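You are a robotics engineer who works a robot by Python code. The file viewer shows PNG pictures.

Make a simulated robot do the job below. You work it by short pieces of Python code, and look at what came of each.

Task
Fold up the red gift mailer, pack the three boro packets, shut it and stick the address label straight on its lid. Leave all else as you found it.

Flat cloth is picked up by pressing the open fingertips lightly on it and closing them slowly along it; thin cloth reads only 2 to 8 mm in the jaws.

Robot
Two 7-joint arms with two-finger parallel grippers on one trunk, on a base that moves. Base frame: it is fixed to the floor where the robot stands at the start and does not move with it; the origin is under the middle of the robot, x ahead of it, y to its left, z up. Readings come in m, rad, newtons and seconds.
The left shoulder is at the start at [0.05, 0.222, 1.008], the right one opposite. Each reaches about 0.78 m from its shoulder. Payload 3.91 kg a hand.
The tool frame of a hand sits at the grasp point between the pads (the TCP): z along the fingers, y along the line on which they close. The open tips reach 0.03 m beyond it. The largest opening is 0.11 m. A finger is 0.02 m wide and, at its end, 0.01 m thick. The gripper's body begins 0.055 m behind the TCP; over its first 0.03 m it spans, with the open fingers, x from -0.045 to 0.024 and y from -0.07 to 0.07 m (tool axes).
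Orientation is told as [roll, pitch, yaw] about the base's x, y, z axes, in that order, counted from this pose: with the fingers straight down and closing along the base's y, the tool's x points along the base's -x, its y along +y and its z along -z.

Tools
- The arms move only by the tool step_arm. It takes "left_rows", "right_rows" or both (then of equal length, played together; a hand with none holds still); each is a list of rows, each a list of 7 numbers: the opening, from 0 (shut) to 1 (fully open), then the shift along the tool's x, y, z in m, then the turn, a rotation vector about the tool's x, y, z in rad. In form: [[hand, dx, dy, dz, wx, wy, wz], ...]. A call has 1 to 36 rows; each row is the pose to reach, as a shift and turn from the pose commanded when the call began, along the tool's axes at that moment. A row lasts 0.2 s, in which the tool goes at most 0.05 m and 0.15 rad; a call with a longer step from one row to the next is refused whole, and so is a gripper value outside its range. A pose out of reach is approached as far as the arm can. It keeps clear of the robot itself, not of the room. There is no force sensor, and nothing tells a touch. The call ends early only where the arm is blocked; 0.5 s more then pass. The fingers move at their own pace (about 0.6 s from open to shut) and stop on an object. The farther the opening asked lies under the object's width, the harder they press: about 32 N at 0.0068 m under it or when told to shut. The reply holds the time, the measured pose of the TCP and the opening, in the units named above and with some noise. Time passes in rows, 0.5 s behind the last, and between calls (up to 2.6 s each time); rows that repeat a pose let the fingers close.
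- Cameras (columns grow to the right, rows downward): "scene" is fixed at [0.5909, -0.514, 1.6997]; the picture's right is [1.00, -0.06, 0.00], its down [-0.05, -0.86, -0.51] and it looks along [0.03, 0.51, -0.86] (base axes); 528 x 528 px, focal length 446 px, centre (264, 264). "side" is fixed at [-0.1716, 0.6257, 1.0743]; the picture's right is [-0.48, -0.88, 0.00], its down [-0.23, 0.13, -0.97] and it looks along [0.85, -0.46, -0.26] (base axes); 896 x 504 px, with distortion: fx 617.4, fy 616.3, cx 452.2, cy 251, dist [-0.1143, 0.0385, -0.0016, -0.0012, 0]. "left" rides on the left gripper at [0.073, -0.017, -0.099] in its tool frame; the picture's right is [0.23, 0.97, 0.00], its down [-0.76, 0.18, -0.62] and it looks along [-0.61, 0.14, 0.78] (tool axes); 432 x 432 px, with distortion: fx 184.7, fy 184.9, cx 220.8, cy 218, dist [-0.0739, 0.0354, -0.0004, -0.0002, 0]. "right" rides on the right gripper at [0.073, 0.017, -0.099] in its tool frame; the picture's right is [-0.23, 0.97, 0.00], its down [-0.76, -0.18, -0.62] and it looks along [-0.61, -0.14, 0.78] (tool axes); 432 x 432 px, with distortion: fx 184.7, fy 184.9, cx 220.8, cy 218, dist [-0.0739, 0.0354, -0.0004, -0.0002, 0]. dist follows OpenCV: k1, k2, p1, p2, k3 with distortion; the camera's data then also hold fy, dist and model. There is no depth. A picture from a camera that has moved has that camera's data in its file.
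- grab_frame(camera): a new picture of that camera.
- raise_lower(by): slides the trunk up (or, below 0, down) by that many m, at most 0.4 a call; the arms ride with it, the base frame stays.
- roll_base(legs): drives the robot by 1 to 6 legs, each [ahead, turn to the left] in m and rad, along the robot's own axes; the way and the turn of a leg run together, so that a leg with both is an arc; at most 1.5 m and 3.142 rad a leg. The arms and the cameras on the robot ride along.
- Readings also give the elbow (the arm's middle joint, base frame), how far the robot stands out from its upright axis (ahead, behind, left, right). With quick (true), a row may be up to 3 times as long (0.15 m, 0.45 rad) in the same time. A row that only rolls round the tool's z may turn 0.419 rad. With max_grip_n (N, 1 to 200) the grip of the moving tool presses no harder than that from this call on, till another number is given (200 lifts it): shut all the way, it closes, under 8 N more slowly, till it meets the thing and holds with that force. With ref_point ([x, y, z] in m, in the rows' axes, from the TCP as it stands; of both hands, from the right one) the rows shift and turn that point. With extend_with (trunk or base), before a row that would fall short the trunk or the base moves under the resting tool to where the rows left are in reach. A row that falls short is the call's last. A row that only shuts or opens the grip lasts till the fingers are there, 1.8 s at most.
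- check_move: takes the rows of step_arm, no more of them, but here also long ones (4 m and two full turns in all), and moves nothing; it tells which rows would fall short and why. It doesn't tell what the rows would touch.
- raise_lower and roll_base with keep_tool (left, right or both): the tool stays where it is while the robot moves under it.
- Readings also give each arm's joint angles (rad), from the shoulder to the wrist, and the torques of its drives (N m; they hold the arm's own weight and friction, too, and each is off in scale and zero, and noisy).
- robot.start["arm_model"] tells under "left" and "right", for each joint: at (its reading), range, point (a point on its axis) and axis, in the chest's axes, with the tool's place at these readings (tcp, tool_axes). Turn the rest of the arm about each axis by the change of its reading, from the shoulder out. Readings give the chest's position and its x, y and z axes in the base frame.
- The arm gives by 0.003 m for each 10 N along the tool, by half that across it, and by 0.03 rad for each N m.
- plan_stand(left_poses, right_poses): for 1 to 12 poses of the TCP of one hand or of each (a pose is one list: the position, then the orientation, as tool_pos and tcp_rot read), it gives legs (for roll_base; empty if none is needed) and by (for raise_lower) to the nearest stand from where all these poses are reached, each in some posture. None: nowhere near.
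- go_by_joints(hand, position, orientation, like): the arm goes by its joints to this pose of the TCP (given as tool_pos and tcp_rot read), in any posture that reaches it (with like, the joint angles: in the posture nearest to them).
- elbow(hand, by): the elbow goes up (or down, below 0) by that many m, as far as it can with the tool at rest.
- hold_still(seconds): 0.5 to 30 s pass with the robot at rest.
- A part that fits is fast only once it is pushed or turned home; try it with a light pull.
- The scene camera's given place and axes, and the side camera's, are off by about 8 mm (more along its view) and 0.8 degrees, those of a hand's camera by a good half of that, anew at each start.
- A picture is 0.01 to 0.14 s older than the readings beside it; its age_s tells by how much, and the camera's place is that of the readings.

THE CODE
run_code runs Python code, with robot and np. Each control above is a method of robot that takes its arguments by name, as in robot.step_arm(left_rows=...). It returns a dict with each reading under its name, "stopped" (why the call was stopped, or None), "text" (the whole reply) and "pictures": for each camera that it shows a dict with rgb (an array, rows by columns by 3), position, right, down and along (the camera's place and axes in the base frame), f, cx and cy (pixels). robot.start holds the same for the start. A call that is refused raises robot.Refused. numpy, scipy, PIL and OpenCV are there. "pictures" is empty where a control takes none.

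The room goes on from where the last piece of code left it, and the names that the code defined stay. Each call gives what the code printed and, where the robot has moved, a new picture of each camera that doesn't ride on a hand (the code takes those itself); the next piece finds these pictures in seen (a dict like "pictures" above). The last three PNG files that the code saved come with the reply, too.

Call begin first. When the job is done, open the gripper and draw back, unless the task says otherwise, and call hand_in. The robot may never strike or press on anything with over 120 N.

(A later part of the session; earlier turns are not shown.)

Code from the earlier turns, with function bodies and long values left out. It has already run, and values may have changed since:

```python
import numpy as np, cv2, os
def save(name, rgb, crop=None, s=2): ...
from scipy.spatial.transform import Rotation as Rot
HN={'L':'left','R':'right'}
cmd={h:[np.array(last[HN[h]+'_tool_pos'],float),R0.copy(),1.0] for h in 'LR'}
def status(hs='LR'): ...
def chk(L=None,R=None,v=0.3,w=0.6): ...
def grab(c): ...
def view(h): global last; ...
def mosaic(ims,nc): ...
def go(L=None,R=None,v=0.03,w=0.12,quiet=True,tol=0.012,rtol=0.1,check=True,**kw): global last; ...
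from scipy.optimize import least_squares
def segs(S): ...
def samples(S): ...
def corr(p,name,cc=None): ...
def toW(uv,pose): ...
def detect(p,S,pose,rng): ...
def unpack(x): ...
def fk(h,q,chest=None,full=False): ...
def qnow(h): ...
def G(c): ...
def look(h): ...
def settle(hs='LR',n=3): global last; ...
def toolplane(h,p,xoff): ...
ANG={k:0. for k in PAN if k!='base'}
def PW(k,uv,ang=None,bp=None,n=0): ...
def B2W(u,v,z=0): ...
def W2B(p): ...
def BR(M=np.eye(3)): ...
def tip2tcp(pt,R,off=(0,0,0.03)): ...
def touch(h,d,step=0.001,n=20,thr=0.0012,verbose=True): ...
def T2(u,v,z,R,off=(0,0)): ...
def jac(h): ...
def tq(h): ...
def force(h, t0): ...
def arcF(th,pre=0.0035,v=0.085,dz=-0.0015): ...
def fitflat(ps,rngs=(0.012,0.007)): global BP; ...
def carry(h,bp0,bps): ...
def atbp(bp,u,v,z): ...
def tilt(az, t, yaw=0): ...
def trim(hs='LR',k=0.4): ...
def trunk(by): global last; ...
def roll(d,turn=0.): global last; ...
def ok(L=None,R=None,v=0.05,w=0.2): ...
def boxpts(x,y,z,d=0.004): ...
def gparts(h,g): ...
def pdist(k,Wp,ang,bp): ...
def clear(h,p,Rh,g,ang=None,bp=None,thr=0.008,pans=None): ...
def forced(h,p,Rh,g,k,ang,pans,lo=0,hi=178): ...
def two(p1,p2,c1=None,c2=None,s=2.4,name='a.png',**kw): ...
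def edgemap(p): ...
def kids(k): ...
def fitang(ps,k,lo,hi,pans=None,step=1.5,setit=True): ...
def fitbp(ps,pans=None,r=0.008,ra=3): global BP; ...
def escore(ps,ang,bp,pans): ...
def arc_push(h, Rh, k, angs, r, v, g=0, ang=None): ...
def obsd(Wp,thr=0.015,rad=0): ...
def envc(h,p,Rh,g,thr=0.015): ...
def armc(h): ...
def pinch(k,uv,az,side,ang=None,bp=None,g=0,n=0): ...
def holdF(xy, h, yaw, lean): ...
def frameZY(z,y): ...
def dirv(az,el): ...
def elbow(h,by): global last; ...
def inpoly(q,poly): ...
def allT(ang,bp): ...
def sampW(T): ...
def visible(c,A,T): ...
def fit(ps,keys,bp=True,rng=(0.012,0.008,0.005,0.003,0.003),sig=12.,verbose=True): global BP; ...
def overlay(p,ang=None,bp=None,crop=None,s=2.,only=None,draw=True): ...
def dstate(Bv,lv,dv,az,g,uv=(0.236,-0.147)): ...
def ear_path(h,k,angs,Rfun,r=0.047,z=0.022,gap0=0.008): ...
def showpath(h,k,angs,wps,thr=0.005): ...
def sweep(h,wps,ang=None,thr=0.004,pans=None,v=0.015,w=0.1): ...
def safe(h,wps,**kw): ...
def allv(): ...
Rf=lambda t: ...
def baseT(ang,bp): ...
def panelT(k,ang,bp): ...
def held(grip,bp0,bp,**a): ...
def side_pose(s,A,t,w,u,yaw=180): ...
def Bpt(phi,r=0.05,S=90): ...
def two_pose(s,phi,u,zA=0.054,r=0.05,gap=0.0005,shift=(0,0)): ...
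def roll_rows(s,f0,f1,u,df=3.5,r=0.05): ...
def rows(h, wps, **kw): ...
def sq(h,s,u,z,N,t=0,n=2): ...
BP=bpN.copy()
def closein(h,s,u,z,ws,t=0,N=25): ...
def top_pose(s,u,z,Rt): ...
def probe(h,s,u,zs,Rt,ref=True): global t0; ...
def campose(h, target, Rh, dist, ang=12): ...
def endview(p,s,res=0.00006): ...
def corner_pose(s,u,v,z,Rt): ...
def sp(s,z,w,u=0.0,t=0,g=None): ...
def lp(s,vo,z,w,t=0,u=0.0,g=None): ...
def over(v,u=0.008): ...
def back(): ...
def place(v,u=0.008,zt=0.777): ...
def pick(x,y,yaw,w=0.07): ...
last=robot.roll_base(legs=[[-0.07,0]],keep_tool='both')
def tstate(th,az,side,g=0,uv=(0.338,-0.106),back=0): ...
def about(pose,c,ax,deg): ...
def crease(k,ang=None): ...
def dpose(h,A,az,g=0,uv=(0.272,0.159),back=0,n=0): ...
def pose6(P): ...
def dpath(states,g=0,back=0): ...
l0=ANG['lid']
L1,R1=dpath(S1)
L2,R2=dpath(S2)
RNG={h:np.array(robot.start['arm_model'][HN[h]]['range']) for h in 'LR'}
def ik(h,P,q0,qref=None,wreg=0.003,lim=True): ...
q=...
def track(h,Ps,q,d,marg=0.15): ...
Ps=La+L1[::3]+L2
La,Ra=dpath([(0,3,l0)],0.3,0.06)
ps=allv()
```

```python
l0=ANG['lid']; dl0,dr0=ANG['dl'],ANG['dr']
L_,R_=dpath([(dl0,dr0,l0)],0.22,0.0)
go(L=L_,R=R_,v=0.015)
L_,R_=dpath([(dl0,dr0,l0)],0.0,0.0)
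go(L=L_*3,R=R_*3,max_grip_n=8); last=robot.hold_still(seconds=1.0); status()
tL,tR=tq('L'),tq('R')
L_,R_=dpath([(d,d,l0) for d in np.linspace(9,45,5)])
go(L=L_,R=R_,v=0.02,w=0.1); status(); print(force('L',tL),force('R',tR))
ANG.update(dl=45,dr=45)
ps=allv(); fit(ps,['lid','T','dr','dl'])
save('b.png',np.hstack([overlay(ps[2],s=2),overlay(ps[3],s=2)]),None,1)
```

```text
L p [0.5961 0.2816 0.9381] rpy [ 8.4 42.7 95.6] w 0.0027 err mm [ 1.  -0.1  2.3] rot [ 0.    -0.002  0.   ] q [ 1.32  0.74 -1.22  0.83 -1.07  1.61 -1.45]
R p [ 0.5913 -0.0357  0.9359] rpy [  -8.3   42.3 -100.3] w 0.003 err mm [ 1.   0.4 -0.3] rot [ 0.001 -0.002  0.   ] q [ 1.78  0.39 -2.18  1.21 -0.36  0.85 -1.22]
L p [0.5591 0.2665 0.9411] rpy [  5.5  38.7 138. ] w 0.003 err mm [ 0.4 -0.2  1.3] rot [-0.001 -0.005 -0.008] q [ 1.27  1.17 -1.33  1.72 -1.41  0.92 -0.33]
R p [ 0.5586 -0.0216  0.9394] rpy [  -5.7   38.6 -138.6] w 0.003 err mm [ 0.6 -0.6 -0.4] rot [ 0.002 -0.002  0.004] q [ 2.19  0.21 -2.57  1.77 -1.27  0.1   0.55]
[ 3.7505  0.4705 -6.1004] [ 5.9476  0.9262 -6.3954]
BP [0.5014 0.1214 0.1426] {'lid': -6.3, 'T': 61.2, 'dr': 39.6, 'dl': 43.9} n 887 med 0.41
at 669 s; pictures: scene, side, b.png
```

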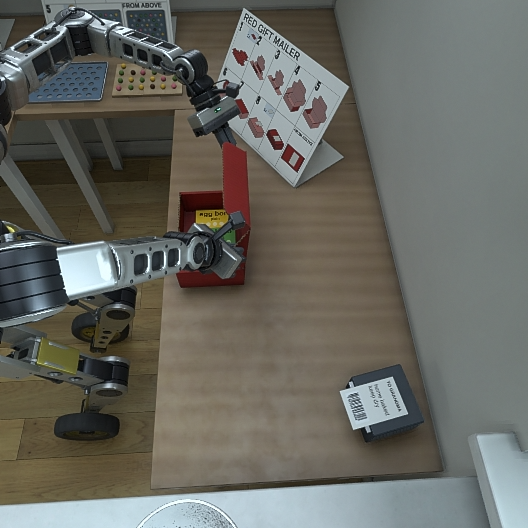

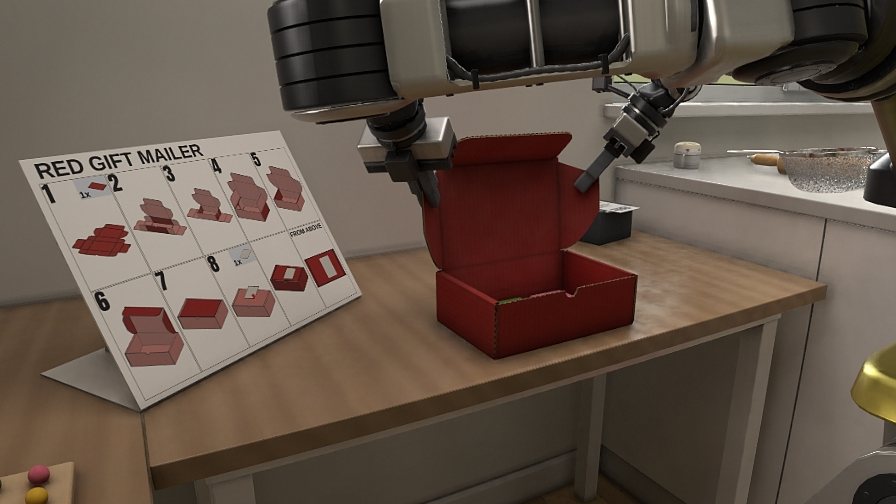

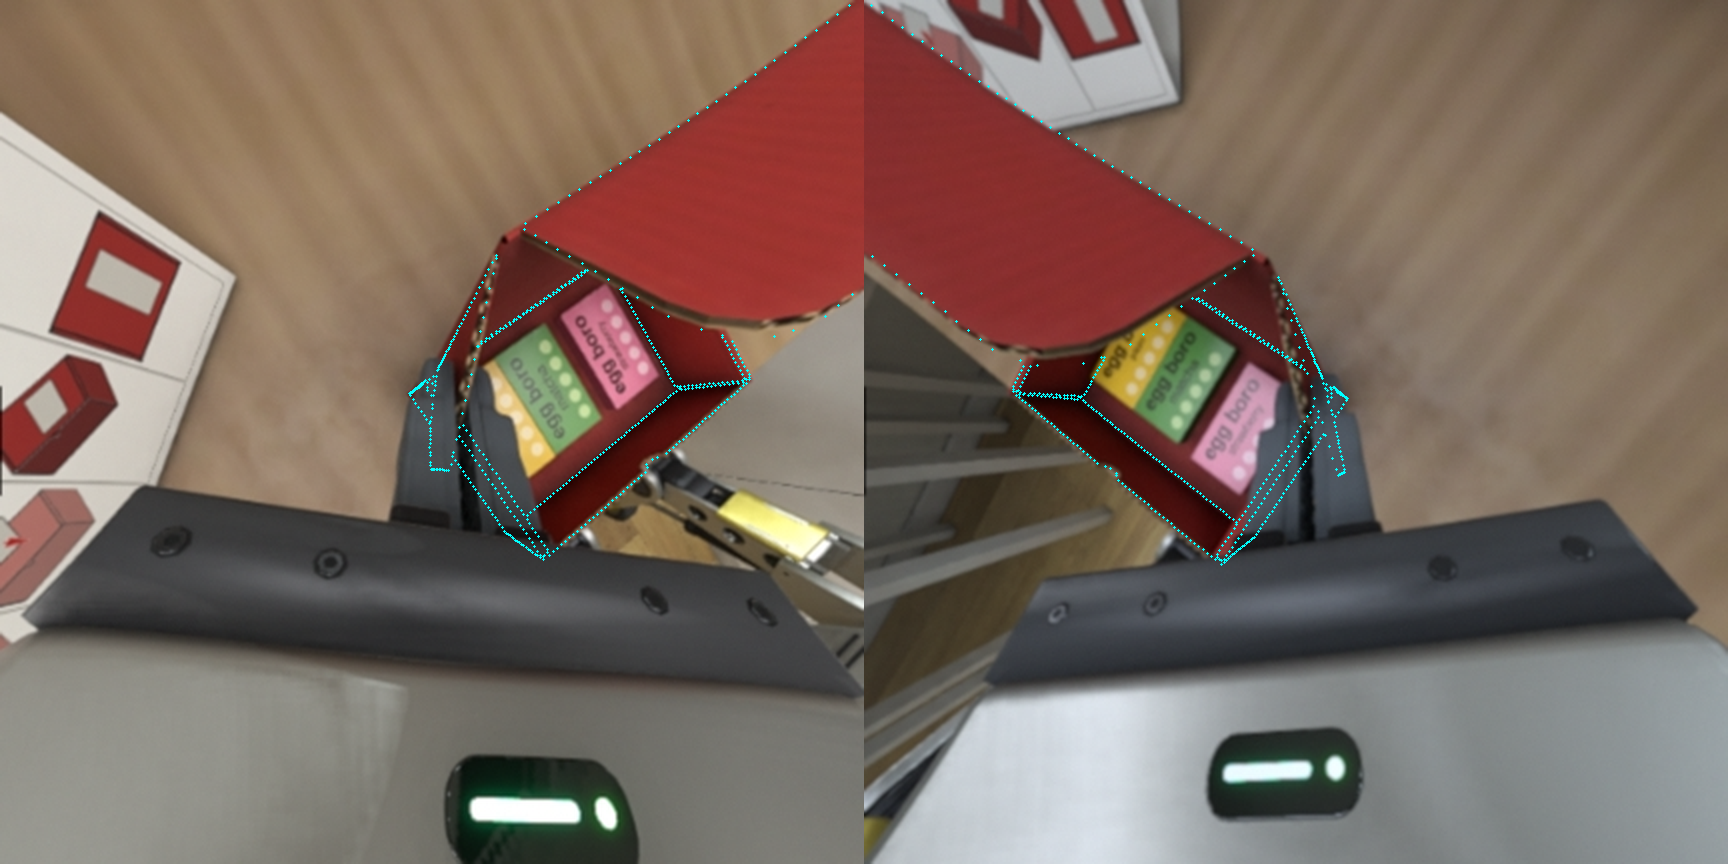

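```python
BPp=np.array([0.5034,0.1229,-0.1227]); BPn=BP.copy(); BP=BPp.copy()
L_,R_=dpath([(d,d,l0) for d in np.linspace(52,93,6)])
print(ok(L=L_,R=R_))
L2,R2=dpath([(93,93,l) for l in np.linspace(l0,46,7)[1:]]); print(ok(R=R_+R2))
go(L=L_,R=R_,v=0.02,w=0.08); status(); print(force('L',tL),force('R',tR))
BP=BPn; ANG.update(dl=92,dr=92)
ps=allv(); fit(ps,['lid','T','dr','dl'])
save('b.png',np.hstack([overlay(ps[2],s=2),overlay(ps[3],s=2)]),None,1)
```

```text
(True, 'every row is in reach')
(True, 'every row is in reach')
L p [0.544  0.2271 0.9429] rpy [  -0.3   37.1 -177.1] w 0.0026 err mm [ 0.5 -0.2  1.5] rot [-0.001 -0.006  0.004] q [ 1.32  0.99 -1.41  2.06 -2.31  1.32  1.18]
R p [0.5438 0.0175 0.9413] rpy [  0.5  37.  177.2] w 0.003 err mm [ 0.7 -0.8 -0.1] rot [-0.001 -0.005 -0.   ] q [ 1.98  0.04 -2.15  1.7  -1.92  1.08  1.87]
[ 4.8495 -1.2565 -7.5264] [ 3.0717 -2.9759 -3.3675]
BP [0.502  0.1213 0.3389] {'lid': -6.6, 'T': 61.2, 'dr': 93.3, 'dl': 92.9} n 734 med 0.42
at 672 s; pictures: scene, side, b.png
```

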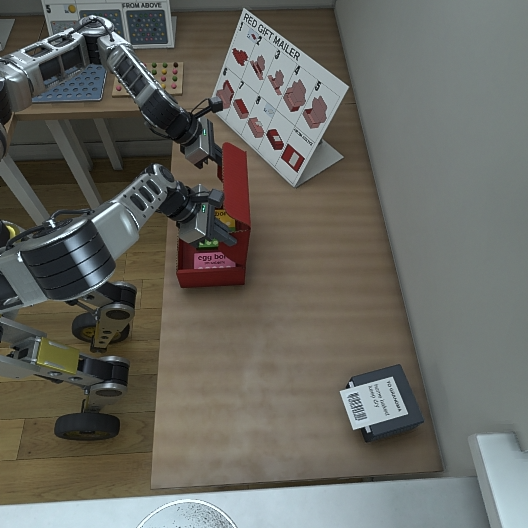

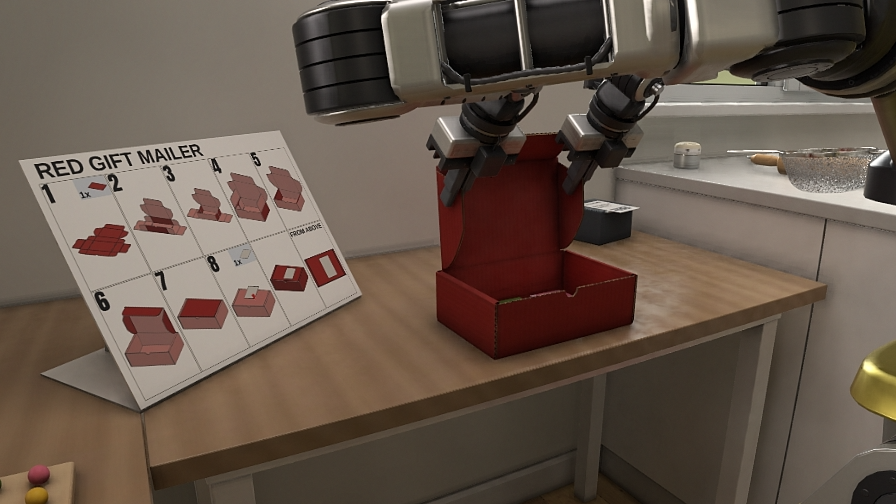

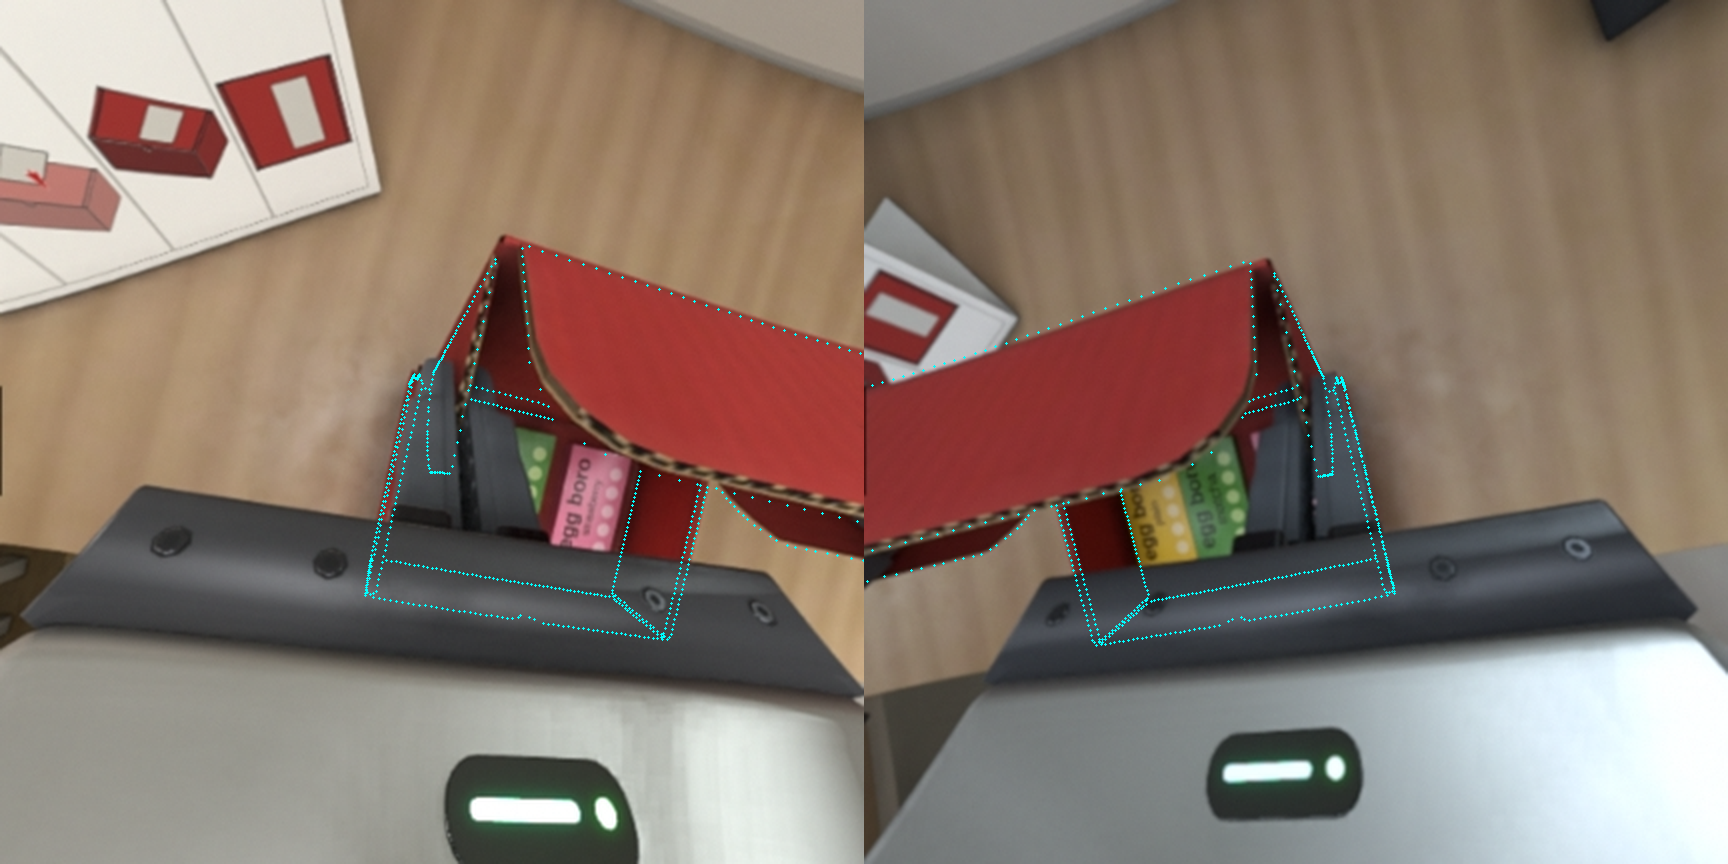

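```python
BPn=BP.copy(); BP=BPp.copy()
L_,R_=dpath([(d,d,l0) for d in np.linspace(85,60,4)])
go(L=L_,R=R_,v=0.02,w=0.08)
BP=BPn; ANG.update(dl=59,dr=60)
go(L=[(None,None,0.25)]*3,max_grip_n=200)
p,Rh,g=cmd['L']; go(L=[(p-Rh[:,2]*0.075,Rh,g)],v=0.02); status()
RL=tilt(-90,52,90)
pre=arc_push('L',RL,'dl',[57],0.042,0.262)[0]
pre_o=(pre[0]+[0.005,0.03,0.02],RL,0.0)
wp=[(np.array([0.54,0.34,0.99]),RL,0.0),pre_o]
print(ok(L=wp)); safe('L',wp,v=0.025,w=0.1); status()
ps=allv(); fit(ps,['lid','T','dr','dl'])
save('b.png',np.hstack([overlay(ps[2],s=2),overlay(ps[3],s=2)]),None,1)
```

```text
L p [0.5129 0.2838 0.9998] rpy [  3.9  37.4 152.2] w 0.0276 err mm [ 0.5  2.2 -0.2] rot [ 0.002  0.002 -0.003] q [ 1.37  1.35 -1.27  2.02 -1.62  1.02  0.17]
R p [ 0.5496 -0.0106  0.9404] rpy [  -3.7   37.3 -152.5] w 0.003 err mm [-0.2 -0.3 -0.3] rot [-0.004  0.002  0.001] q [ 1.98  0.35 -2.2   1.84 -2.    0.63  1.29]
(True, 'every row is in reach')
L p [0.5753 0.3129 0.9602] rpy [ 0.  52.  90.4] w 0.0 err mm [ 0.8  0.2 -0.5] rot [0.001 0.    0.   ] q [ 1.29  0.91 -1.22  0.96 -0.87  1.56 -1.56]
R p [ 0.5496 -0.0106  0.9404] rpy [  -3.7   37.3 -152.3] w 0.003 err mm [-0.2 -0.3 -0.3] rot [-0.004  0.002  0.003] q [ 1.98  0.35 -2.2   1.84 -2.    0.63  1.28]
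BP [0.5023 0.1216 0.0641] {'lid': -6.3, 'T': 61.5, 'dr': 62.0, 'dl': 57.4} n 998 med 0.42
at 679 s; pictures: scene, side, b.png
```

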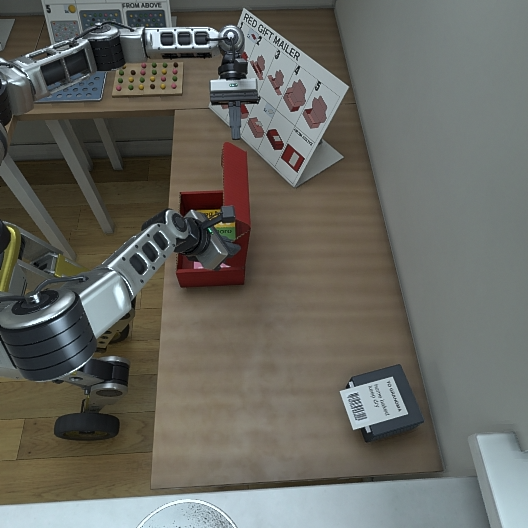

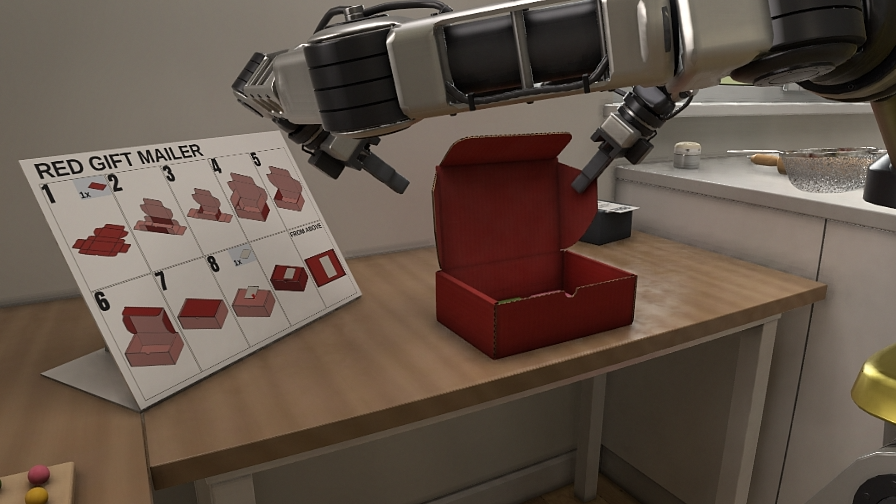

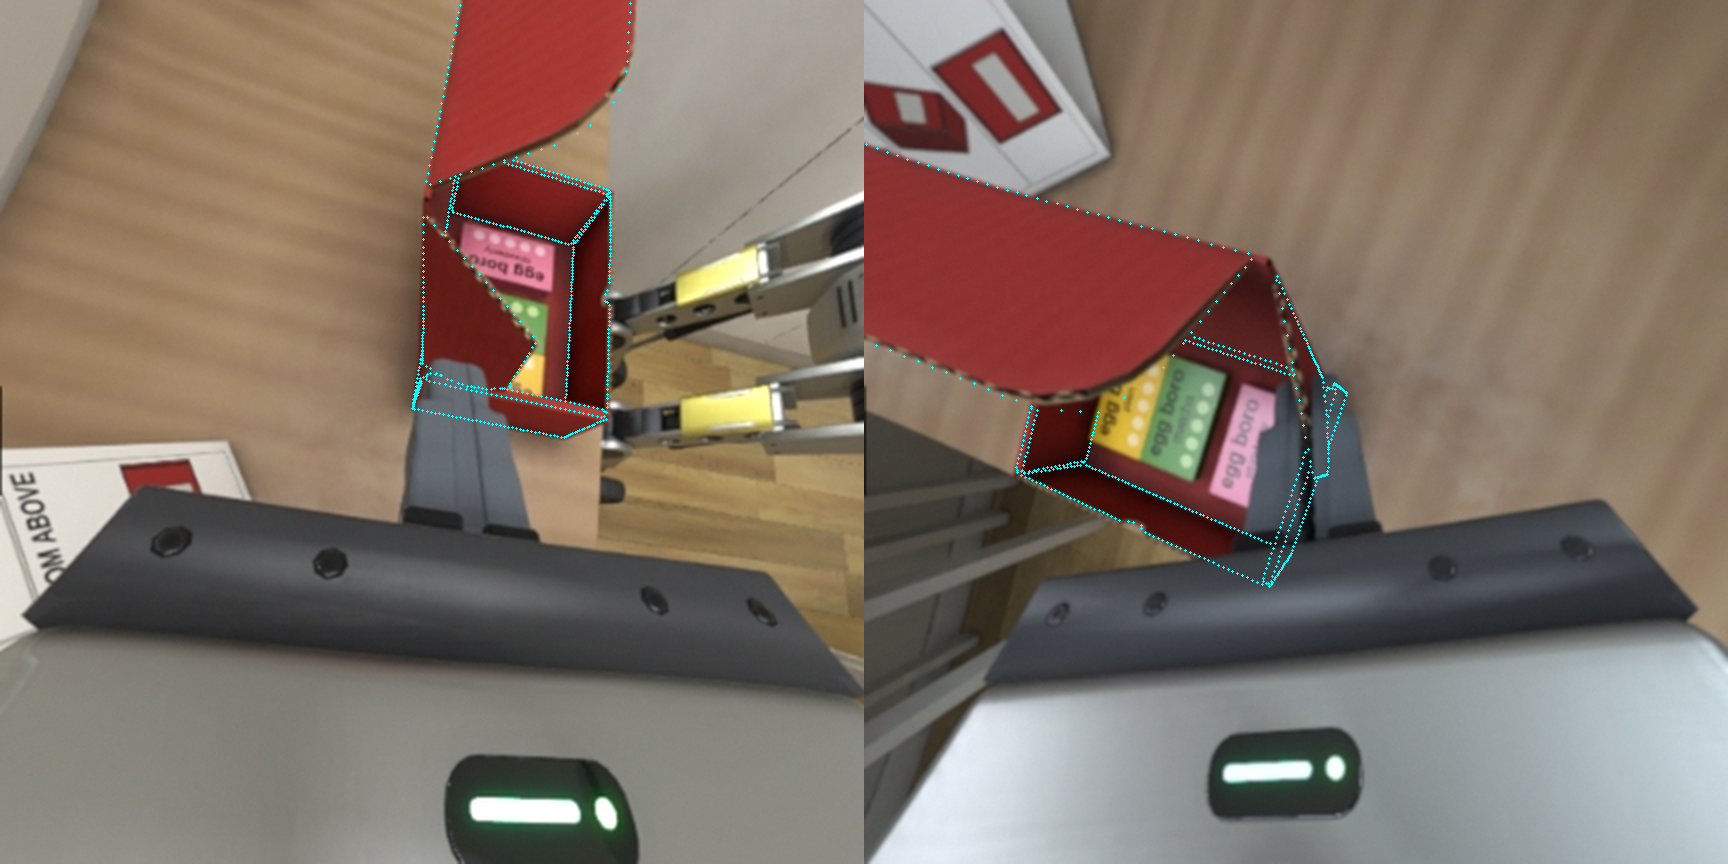

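```python
go(L=arc_push('L',RL,'dl',[55],0.042,0.262),v=0.015)
c,ax=crease('dr'); P0=tuple(cmd['R'])
ds=np.linspace(0,33,5)[1:]
R_=[about(P0,c,ax,d) for d in ds]; L_=arc_push('L',RL,'dl',58+ds*36/33,0.042,0.262)
print(ok(L=L_,R=R_))
go(L=L_,R=R_,v=0.015,w=0.08,max_grip_n=10); status()
ANG.update(dl=93,dr=93)
ps=allv(); fit(ps,['lid','T','dr','dl'])
save('a.png',np.hstack([overlay(ps[2],s=2),overlay(ps[3],s=2)]),None,1)
def lower(l1,n=3):
    c,ax=crease('lid'); P0=tuple(cmd['R']); Pl=tuple(cmd['L']); tip=Pl[0]+Pl[1]@[0.011,0,0.03]
    ds=np.linspace(0,l1-ANG['lid'],n+1)[1:]
    R_=[about(P0,c,ax,d) for d in ds]
    L_=[(Pl[0]+about((tip,np.eye(3),0),c,ax,d)[0]-tip,Pl[1],0) for d in ds]
    go(L=L_,R=R_,v=0.012,w=0.08); status(); ANG['lid']=l1
if abs(ANG['dl']-93)<4:
    lower(20)
    ps=allv(); fit(ps,['lid','T','dr','dl'])
    save('b.png',np.hstack([overlay(ps[2],s=2),overlay(ps[3],s=2)]),None,1)
```

```text
(True, 'every row is in reach')
L p [0.5526 0.2582 0.9407] rpy [-0.1 51.9 90.4] w 0.0 err mm [ 1.7  0.7 -1.2] rot [ 0.002 -0.001  0.001] q [ 1.2   0.98 -1.22  1.26 -0.88  1.35 -1.43]
R p [0.5452 0.0189 0.9414] rpy [  0.9  36.5 177.6] w 0.003 err mm [ 1.3 -0.  -0. ] rot [0.003 0.002 0.002] q [ 1.95  0.06 -2.11  1.69 -1.92  1.12  1.83]
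BP [0.4975 0.1171 2.9688] {'lid': -6.8, 'T': 60.8, 'dr': 96.8, 'dl': 90.8} n 864 med 0.39
L p [0.4998 0.2551 0.9223] rpy [-0.2 52.  90.3] w 0.0 err mm [-0.1  0.3  1.5] rot [-0.    -0.002  0.002] q [ 1.11  1.14 -1.25  1.52 -0.85  1.22 -1.44]
R p [0.4899 0.0147 0.9124] rpy [ -4.2  63.1 173.7] w 0.003 err mm [-0.7 -1.4  1.1] rot [0.    0.001 0.004] q [ 1.87 -0.12 -2.3   1.98 -2.5   1.5   2.51]
BP [0.4982 0.1165 3.2109] {'lid': 20.9, 'T': 56.7, 'dr': 96.7, 'dl': 92.0} n 914 med 0.31
at 684 s; pictures: scene, side, a.png, b.png
```

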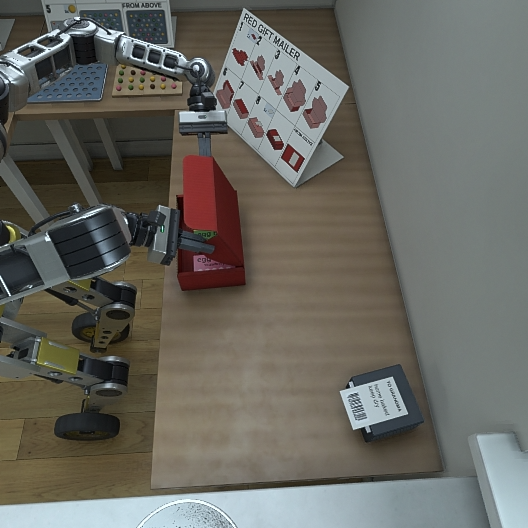

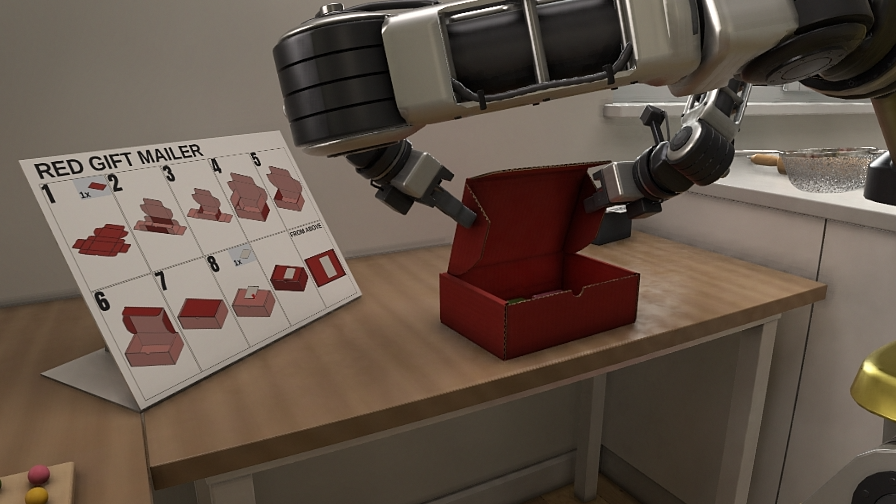

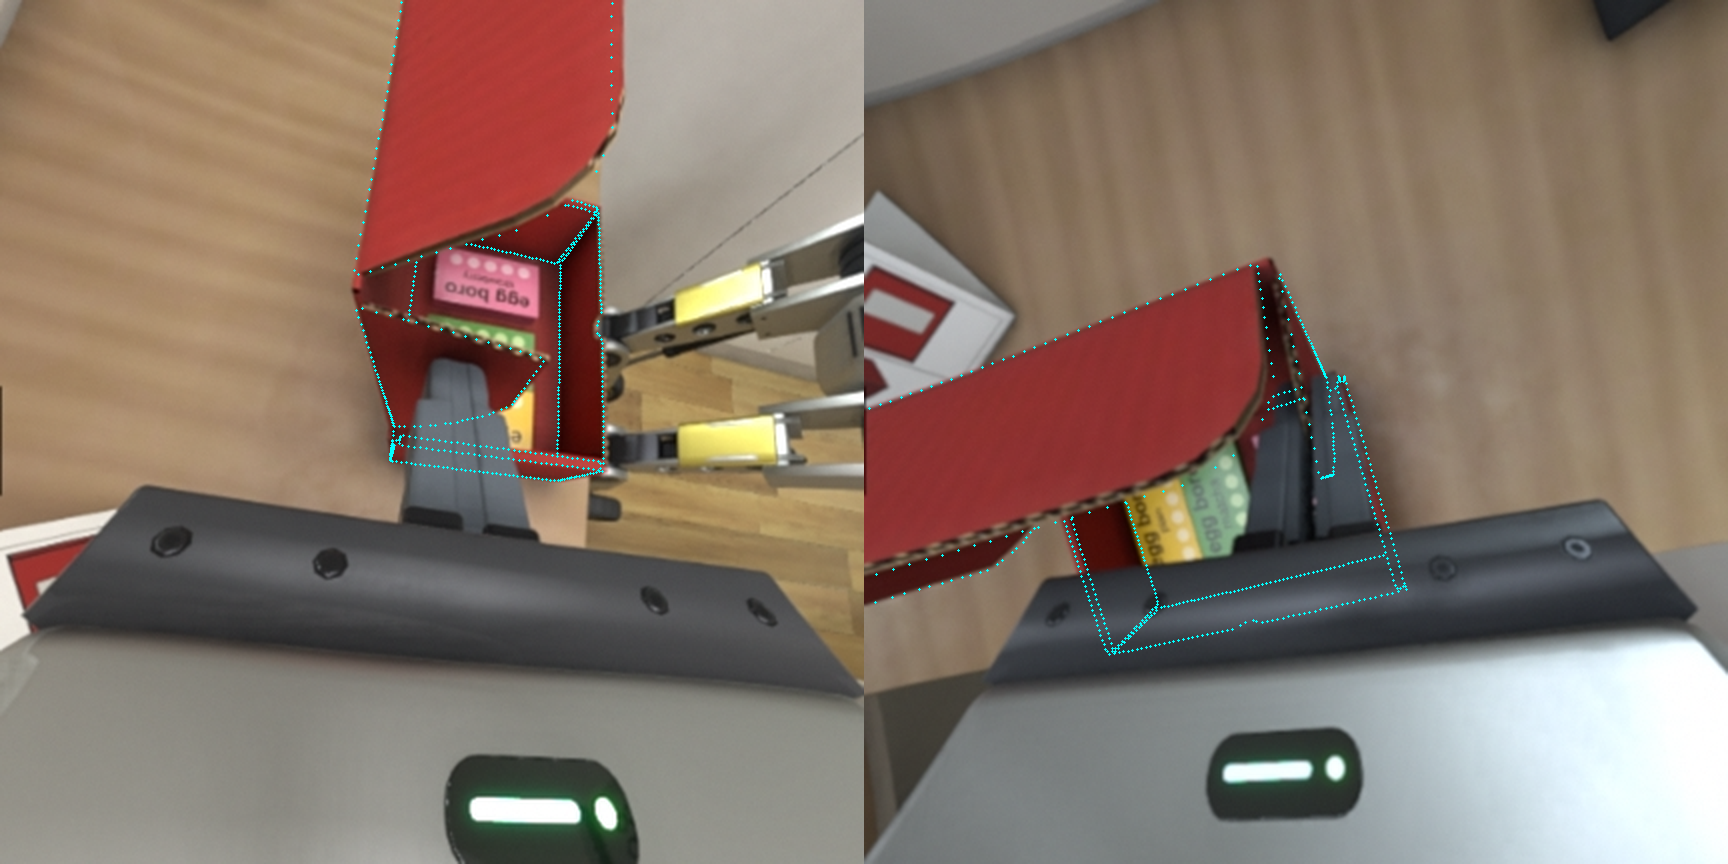

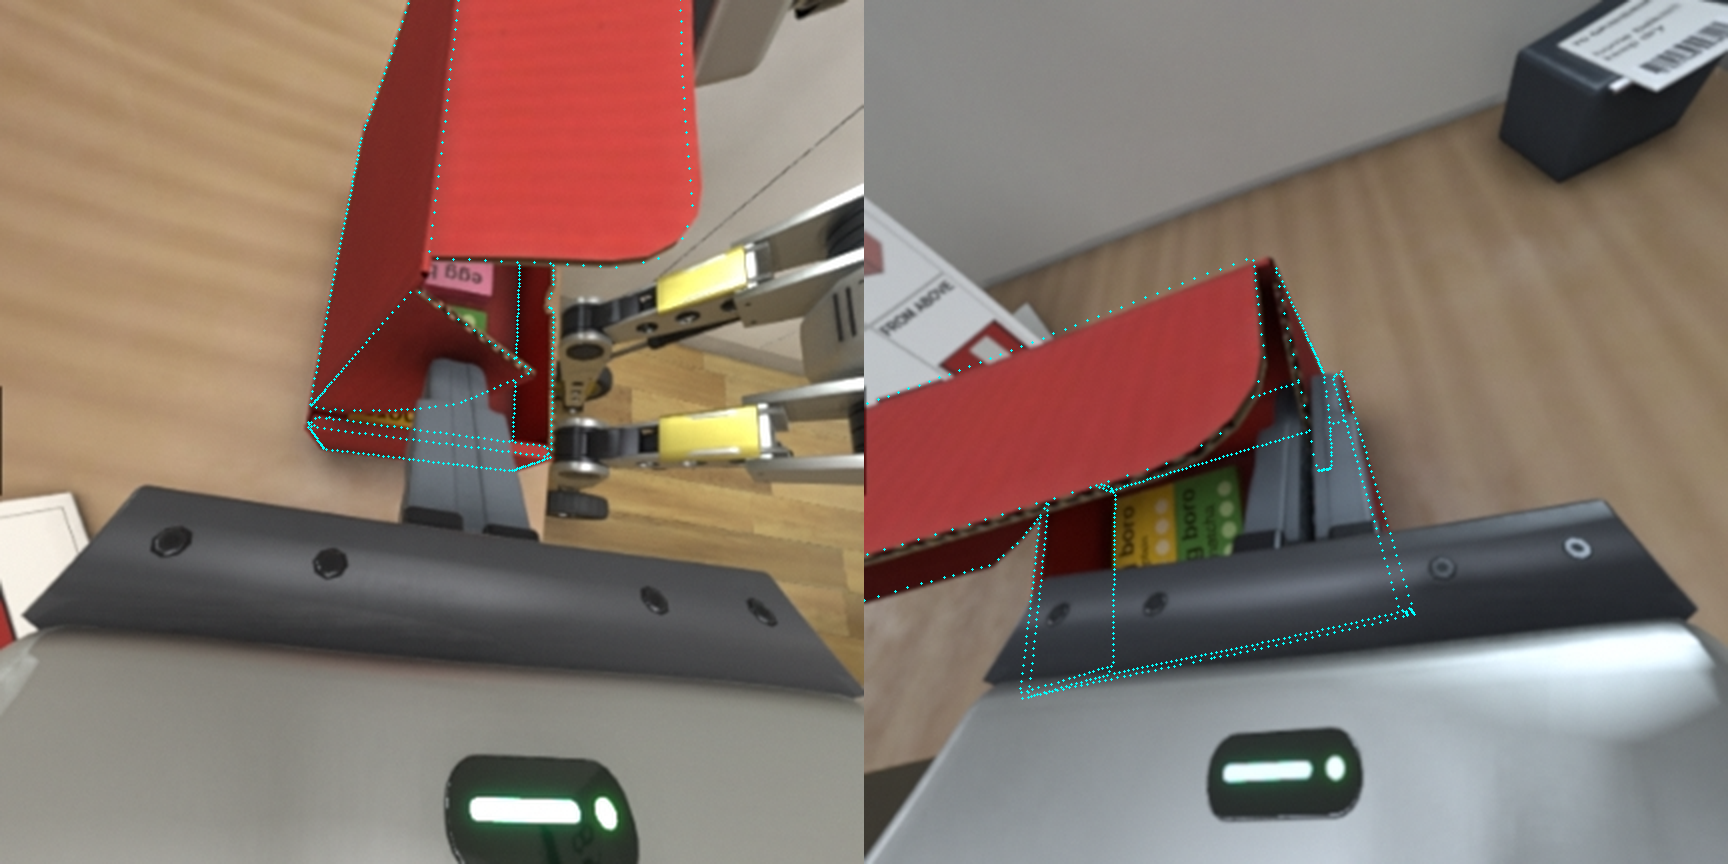

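```python
ANG['T']=61
c,ax=crease('lid'); P0=tuple(cmd['R'])
best=None
for l1 in (35,40,44,48,52):
    ds=np.linspace(0,l1-ANG['lid'],5)[1:]; R_=[about(P0,c,ax,d) for d in ds]
    o=ok(R=R_,v=0.012,w=0.08); cl=clear('R',*R_[-1],ang=dict(ANG,lid=l1),pans=['F','Sr','Mr','Ir'],thr=0.015)
    print(l1,o,cl)
    if o[0] and l1<=48: best=l1
if best:
    lower(best,4)
    ps=allv(); fit(ps,['lid','dr','dl'])
    save('b.png',np.hstack([overlay(ps[2],s=2),overlay(ps[3],s=2)]),None,1)
```

```text
35 (True, 'every row is in reach') []
40 (True, 'every row is in reach') []
44 (True, 'every row is in reach') []
48 (True, 'every row is in reach') []
52 (False, 'right hand would fall short: row 8 (row 8: joint 3, 5, 6 at its end (1 is at the shoulder); short by 0.012 m and 0.087 rad; another posture of the arm reaches the last po') []
L p [0.4633 0.2534 0.8796] rpy [-0.2 52.  90.2] w 0.0 err mm [-0.3  0.6  1.3] rot [-0.    -0.002  0.001] q [ 0.98  1.22 -1.27  1.63 -0.84  1.1  -1.52]
R p [0.459  0.0136 0.8619] rpy [-85.9  85.4  92.9] w 0.003 err mm [ 2.6 -0.6  2.8] rot [0.003 0.01  0.003] q [ 1.49 -0.31 -2.56  1.78 -2.88  2.02  2.71]
BP [0.4994 0.1168 3.7851] {'lid': 47.0, 'dr': 94.4, 'dl': 93.3} n 799 med 0.48
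at 686 s; pictures: scene, side, b.png
```

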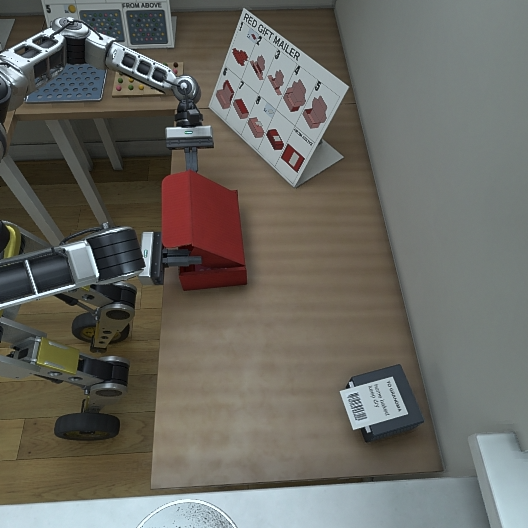

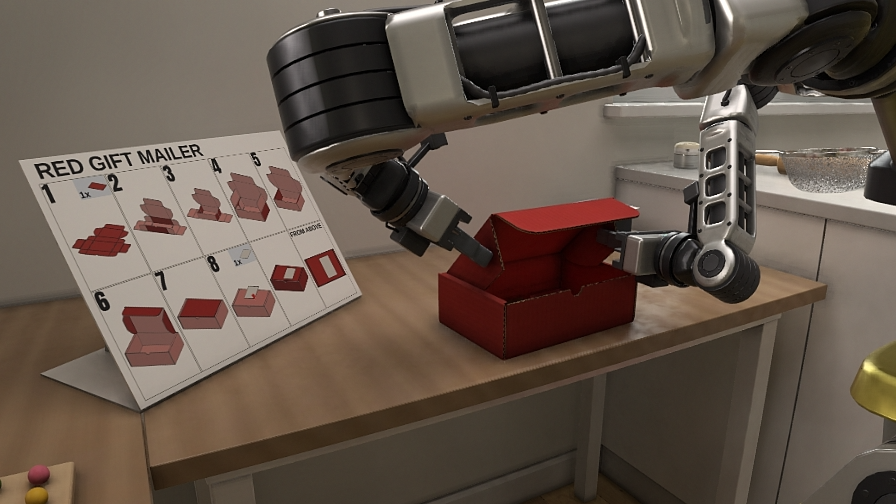

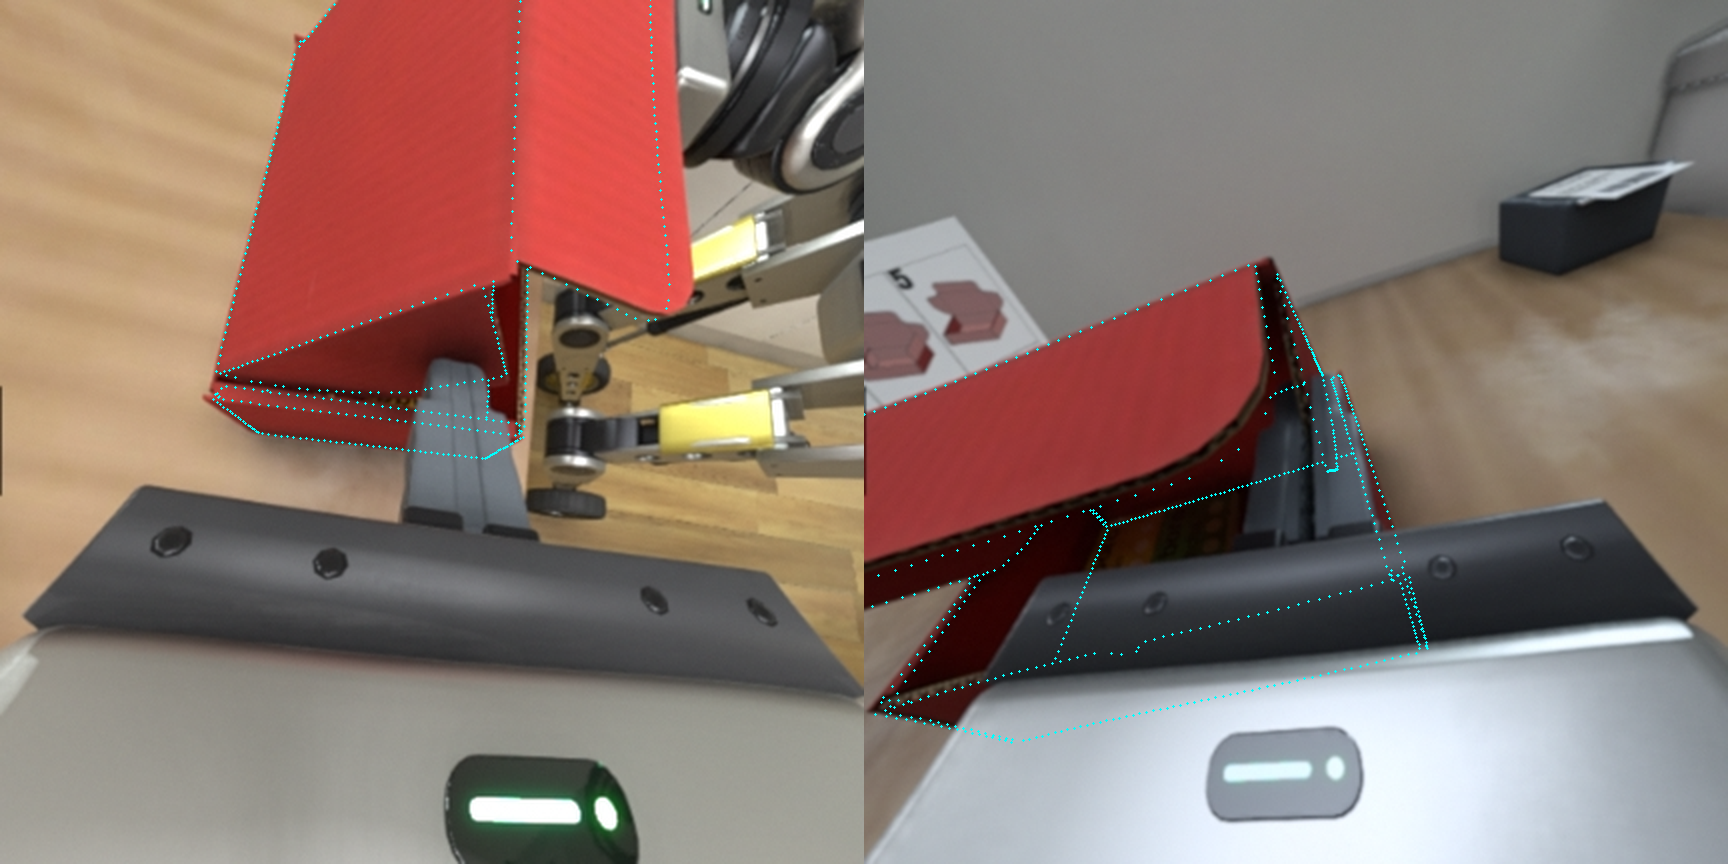

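```python
p,Rh,g=cmd['L']
go(L=[(p+[0,0.012,0.003],Rh,0)],v=0.004); go(L=[(p+[0,0.03,0.05],Rh,0)],v=0.02); status()
ANG.update(T=56,dl=88)
ps=allv(); fit(ps,['lid','T','dr','dl','B','pitch','roll','h'],sig=6)
save('b.png',np.hstack([overlay(ps[2],s=2),overlay(ps[1],crop=(400,140,688,428),s=3)]),None,1)
```

```text
L p [0.4646 0.2818 0.9308] rpy [-0.2 52.  90.2] w 0.0 err mm [ 1.  -1.   2.5] rot [-0.    -0.002  0.001] q [ 1.05  1.28 -1.21  1.62 -0.81  1.23 -1.47]
R p [0.4591 0.0141 0.862 ] rpy [-84.8  85.4  94.2] w 0.0028 err mm [ 2.7 -0.1  2.9] rot [0.004 0.012 0.005] q [ 1.49 -0.31 -2.56  1.78 -2.88  2.02  2.71]
BP [0.5017 0.118  3.7117] {'lid': 46.1, 'T': 53.5, 'dr': 95.1, 'dl': 88.9, 'B': 90.8, 'pitch': 0.1, 'roll': 0.2, 'h': -0.001} n 860 med 0.39
at 688 s; pictures: scene, side, b.png
```

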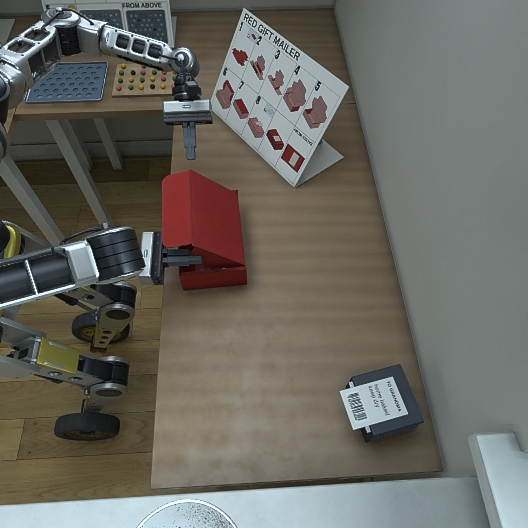

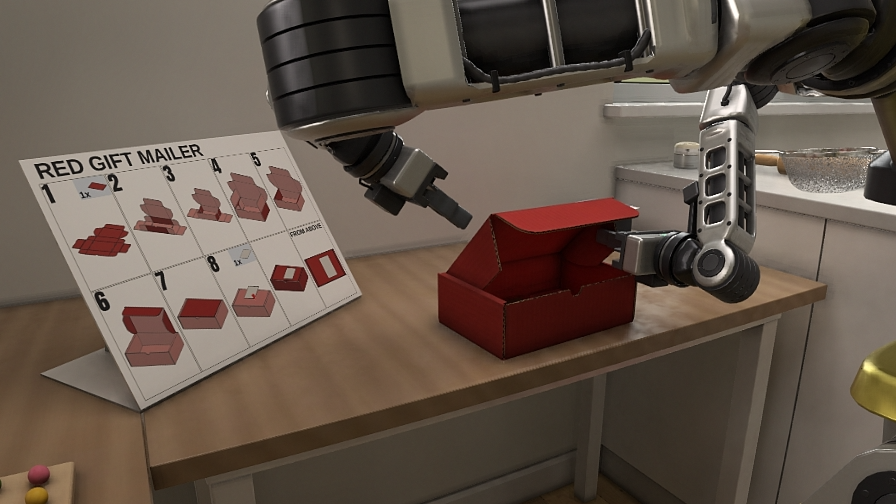

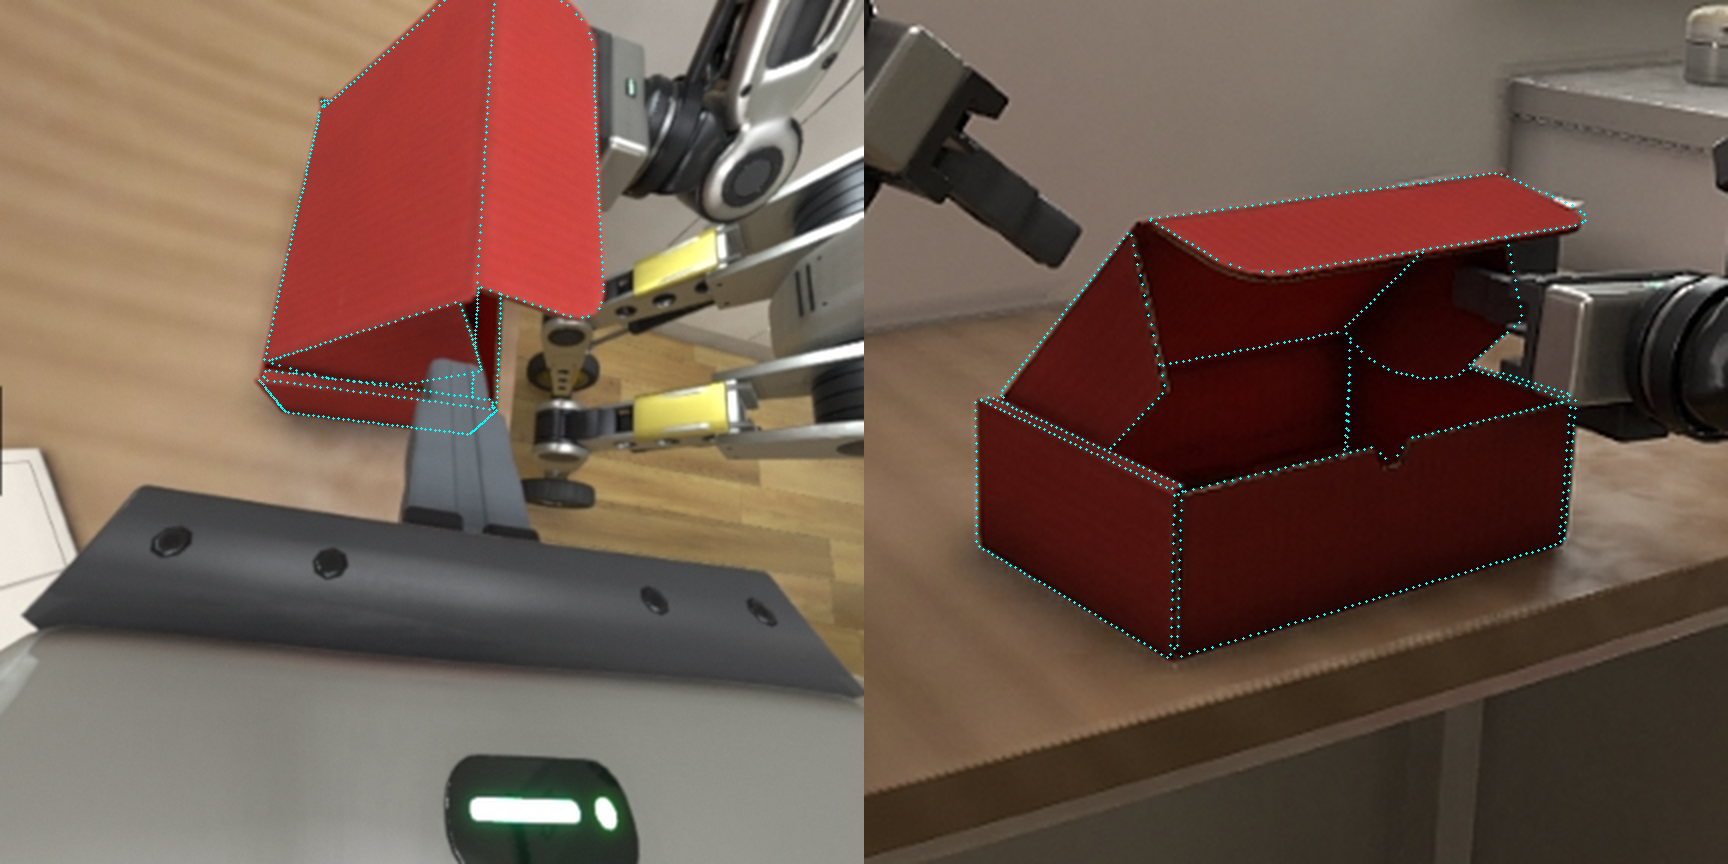

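```python
ANG.update(h=0,pitch=0,roll=0)
fit(ps,['lid','T','dr','dl'],rng=(0.003,0.003))
RL2=tilt(-90,35,90)
q=arc_push('L',RL2,'lid',[ANG['lid']-12,ANG['lid']-0.5],0.115,0.035)
wp=[(np.array([0.51,0.27,0.98]),RL2,0.0),q[0]]
safe('L',wp,v=0.025,w=0.1); go(L=[q[1]],v=0.006); status()
# right hand: open with the outer finger giving way, then out along the fingers
p,Rh,g=cmd['R']
n_out=-np.array(panelT('dr',ANG,BP)[:3,2]); print(n_out)
go(R=[(p+n_out*0.004,Rh,0.2)]*3,max_grip_n=200); status('R')
p2=cmd['R'][0]
wp=[(p2-Rh[:,2]*0.03+[0,-0.003,0.002],Rh,0.2),(p2-Rh[:,2]*0.055+[0,-0.01,0.004],Rh,0.2),(p2-Rh[:,2]*0.06+[0,-0.12,0.01],Rh,0.2)]
print(ok(R=wp,v=0.015)); print(sweep('R',wp,pans=['T','F','Sr','Mr','lid']))
```

```text
BP [0.5019 0.1175 3.6319] {'lid': 46.1, 'T': 53.4, 'dr': 94.8, 'dl': 88.3} n 849 med 0.39
L p [0.5024 0.1636 0.9266] rpy [ 0.2 34.9 93.8] w 0.0 err mm [-0.1  1.8  1.9] rot [0.002 0.003 0.001] q [ 1.29  0.96 -1.35  1.75 -1.29  1.15 -0.83]
R p [0.4582 0.0151 0.8613] rpy [-82.6  85.3  96.2] w 0.0028 err mm [1.8 0.9 2.2] rot [0.005 0.015 0.003] q [ 1.52 -0.32 -2.56  1.8  -2.86  2.01  2.72]
[ 0.0065 -0.9981 -0.0606]
R p [0.4595 0.0114 0.8613] rpy [-74.7  85.9 103.8] w 0.0214 err mm [3.  1.2 2.4] rot [-0.008  0.023 -0.003] q [ 1.52 -0.31 -2.56  1.81 -2.85  2.01  2.72]
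(False, 'right hand would fall short: row 1, 2, 3, 4, 5, 6, 7, 8, 9, 10, 11, 12, 13 (row 1: joint 3, 5, 6 at its end (1 is at the shoulder); short by 0.011 m and 0.0 rad; another ')
True
at 693 s; pictures: scene, side
```

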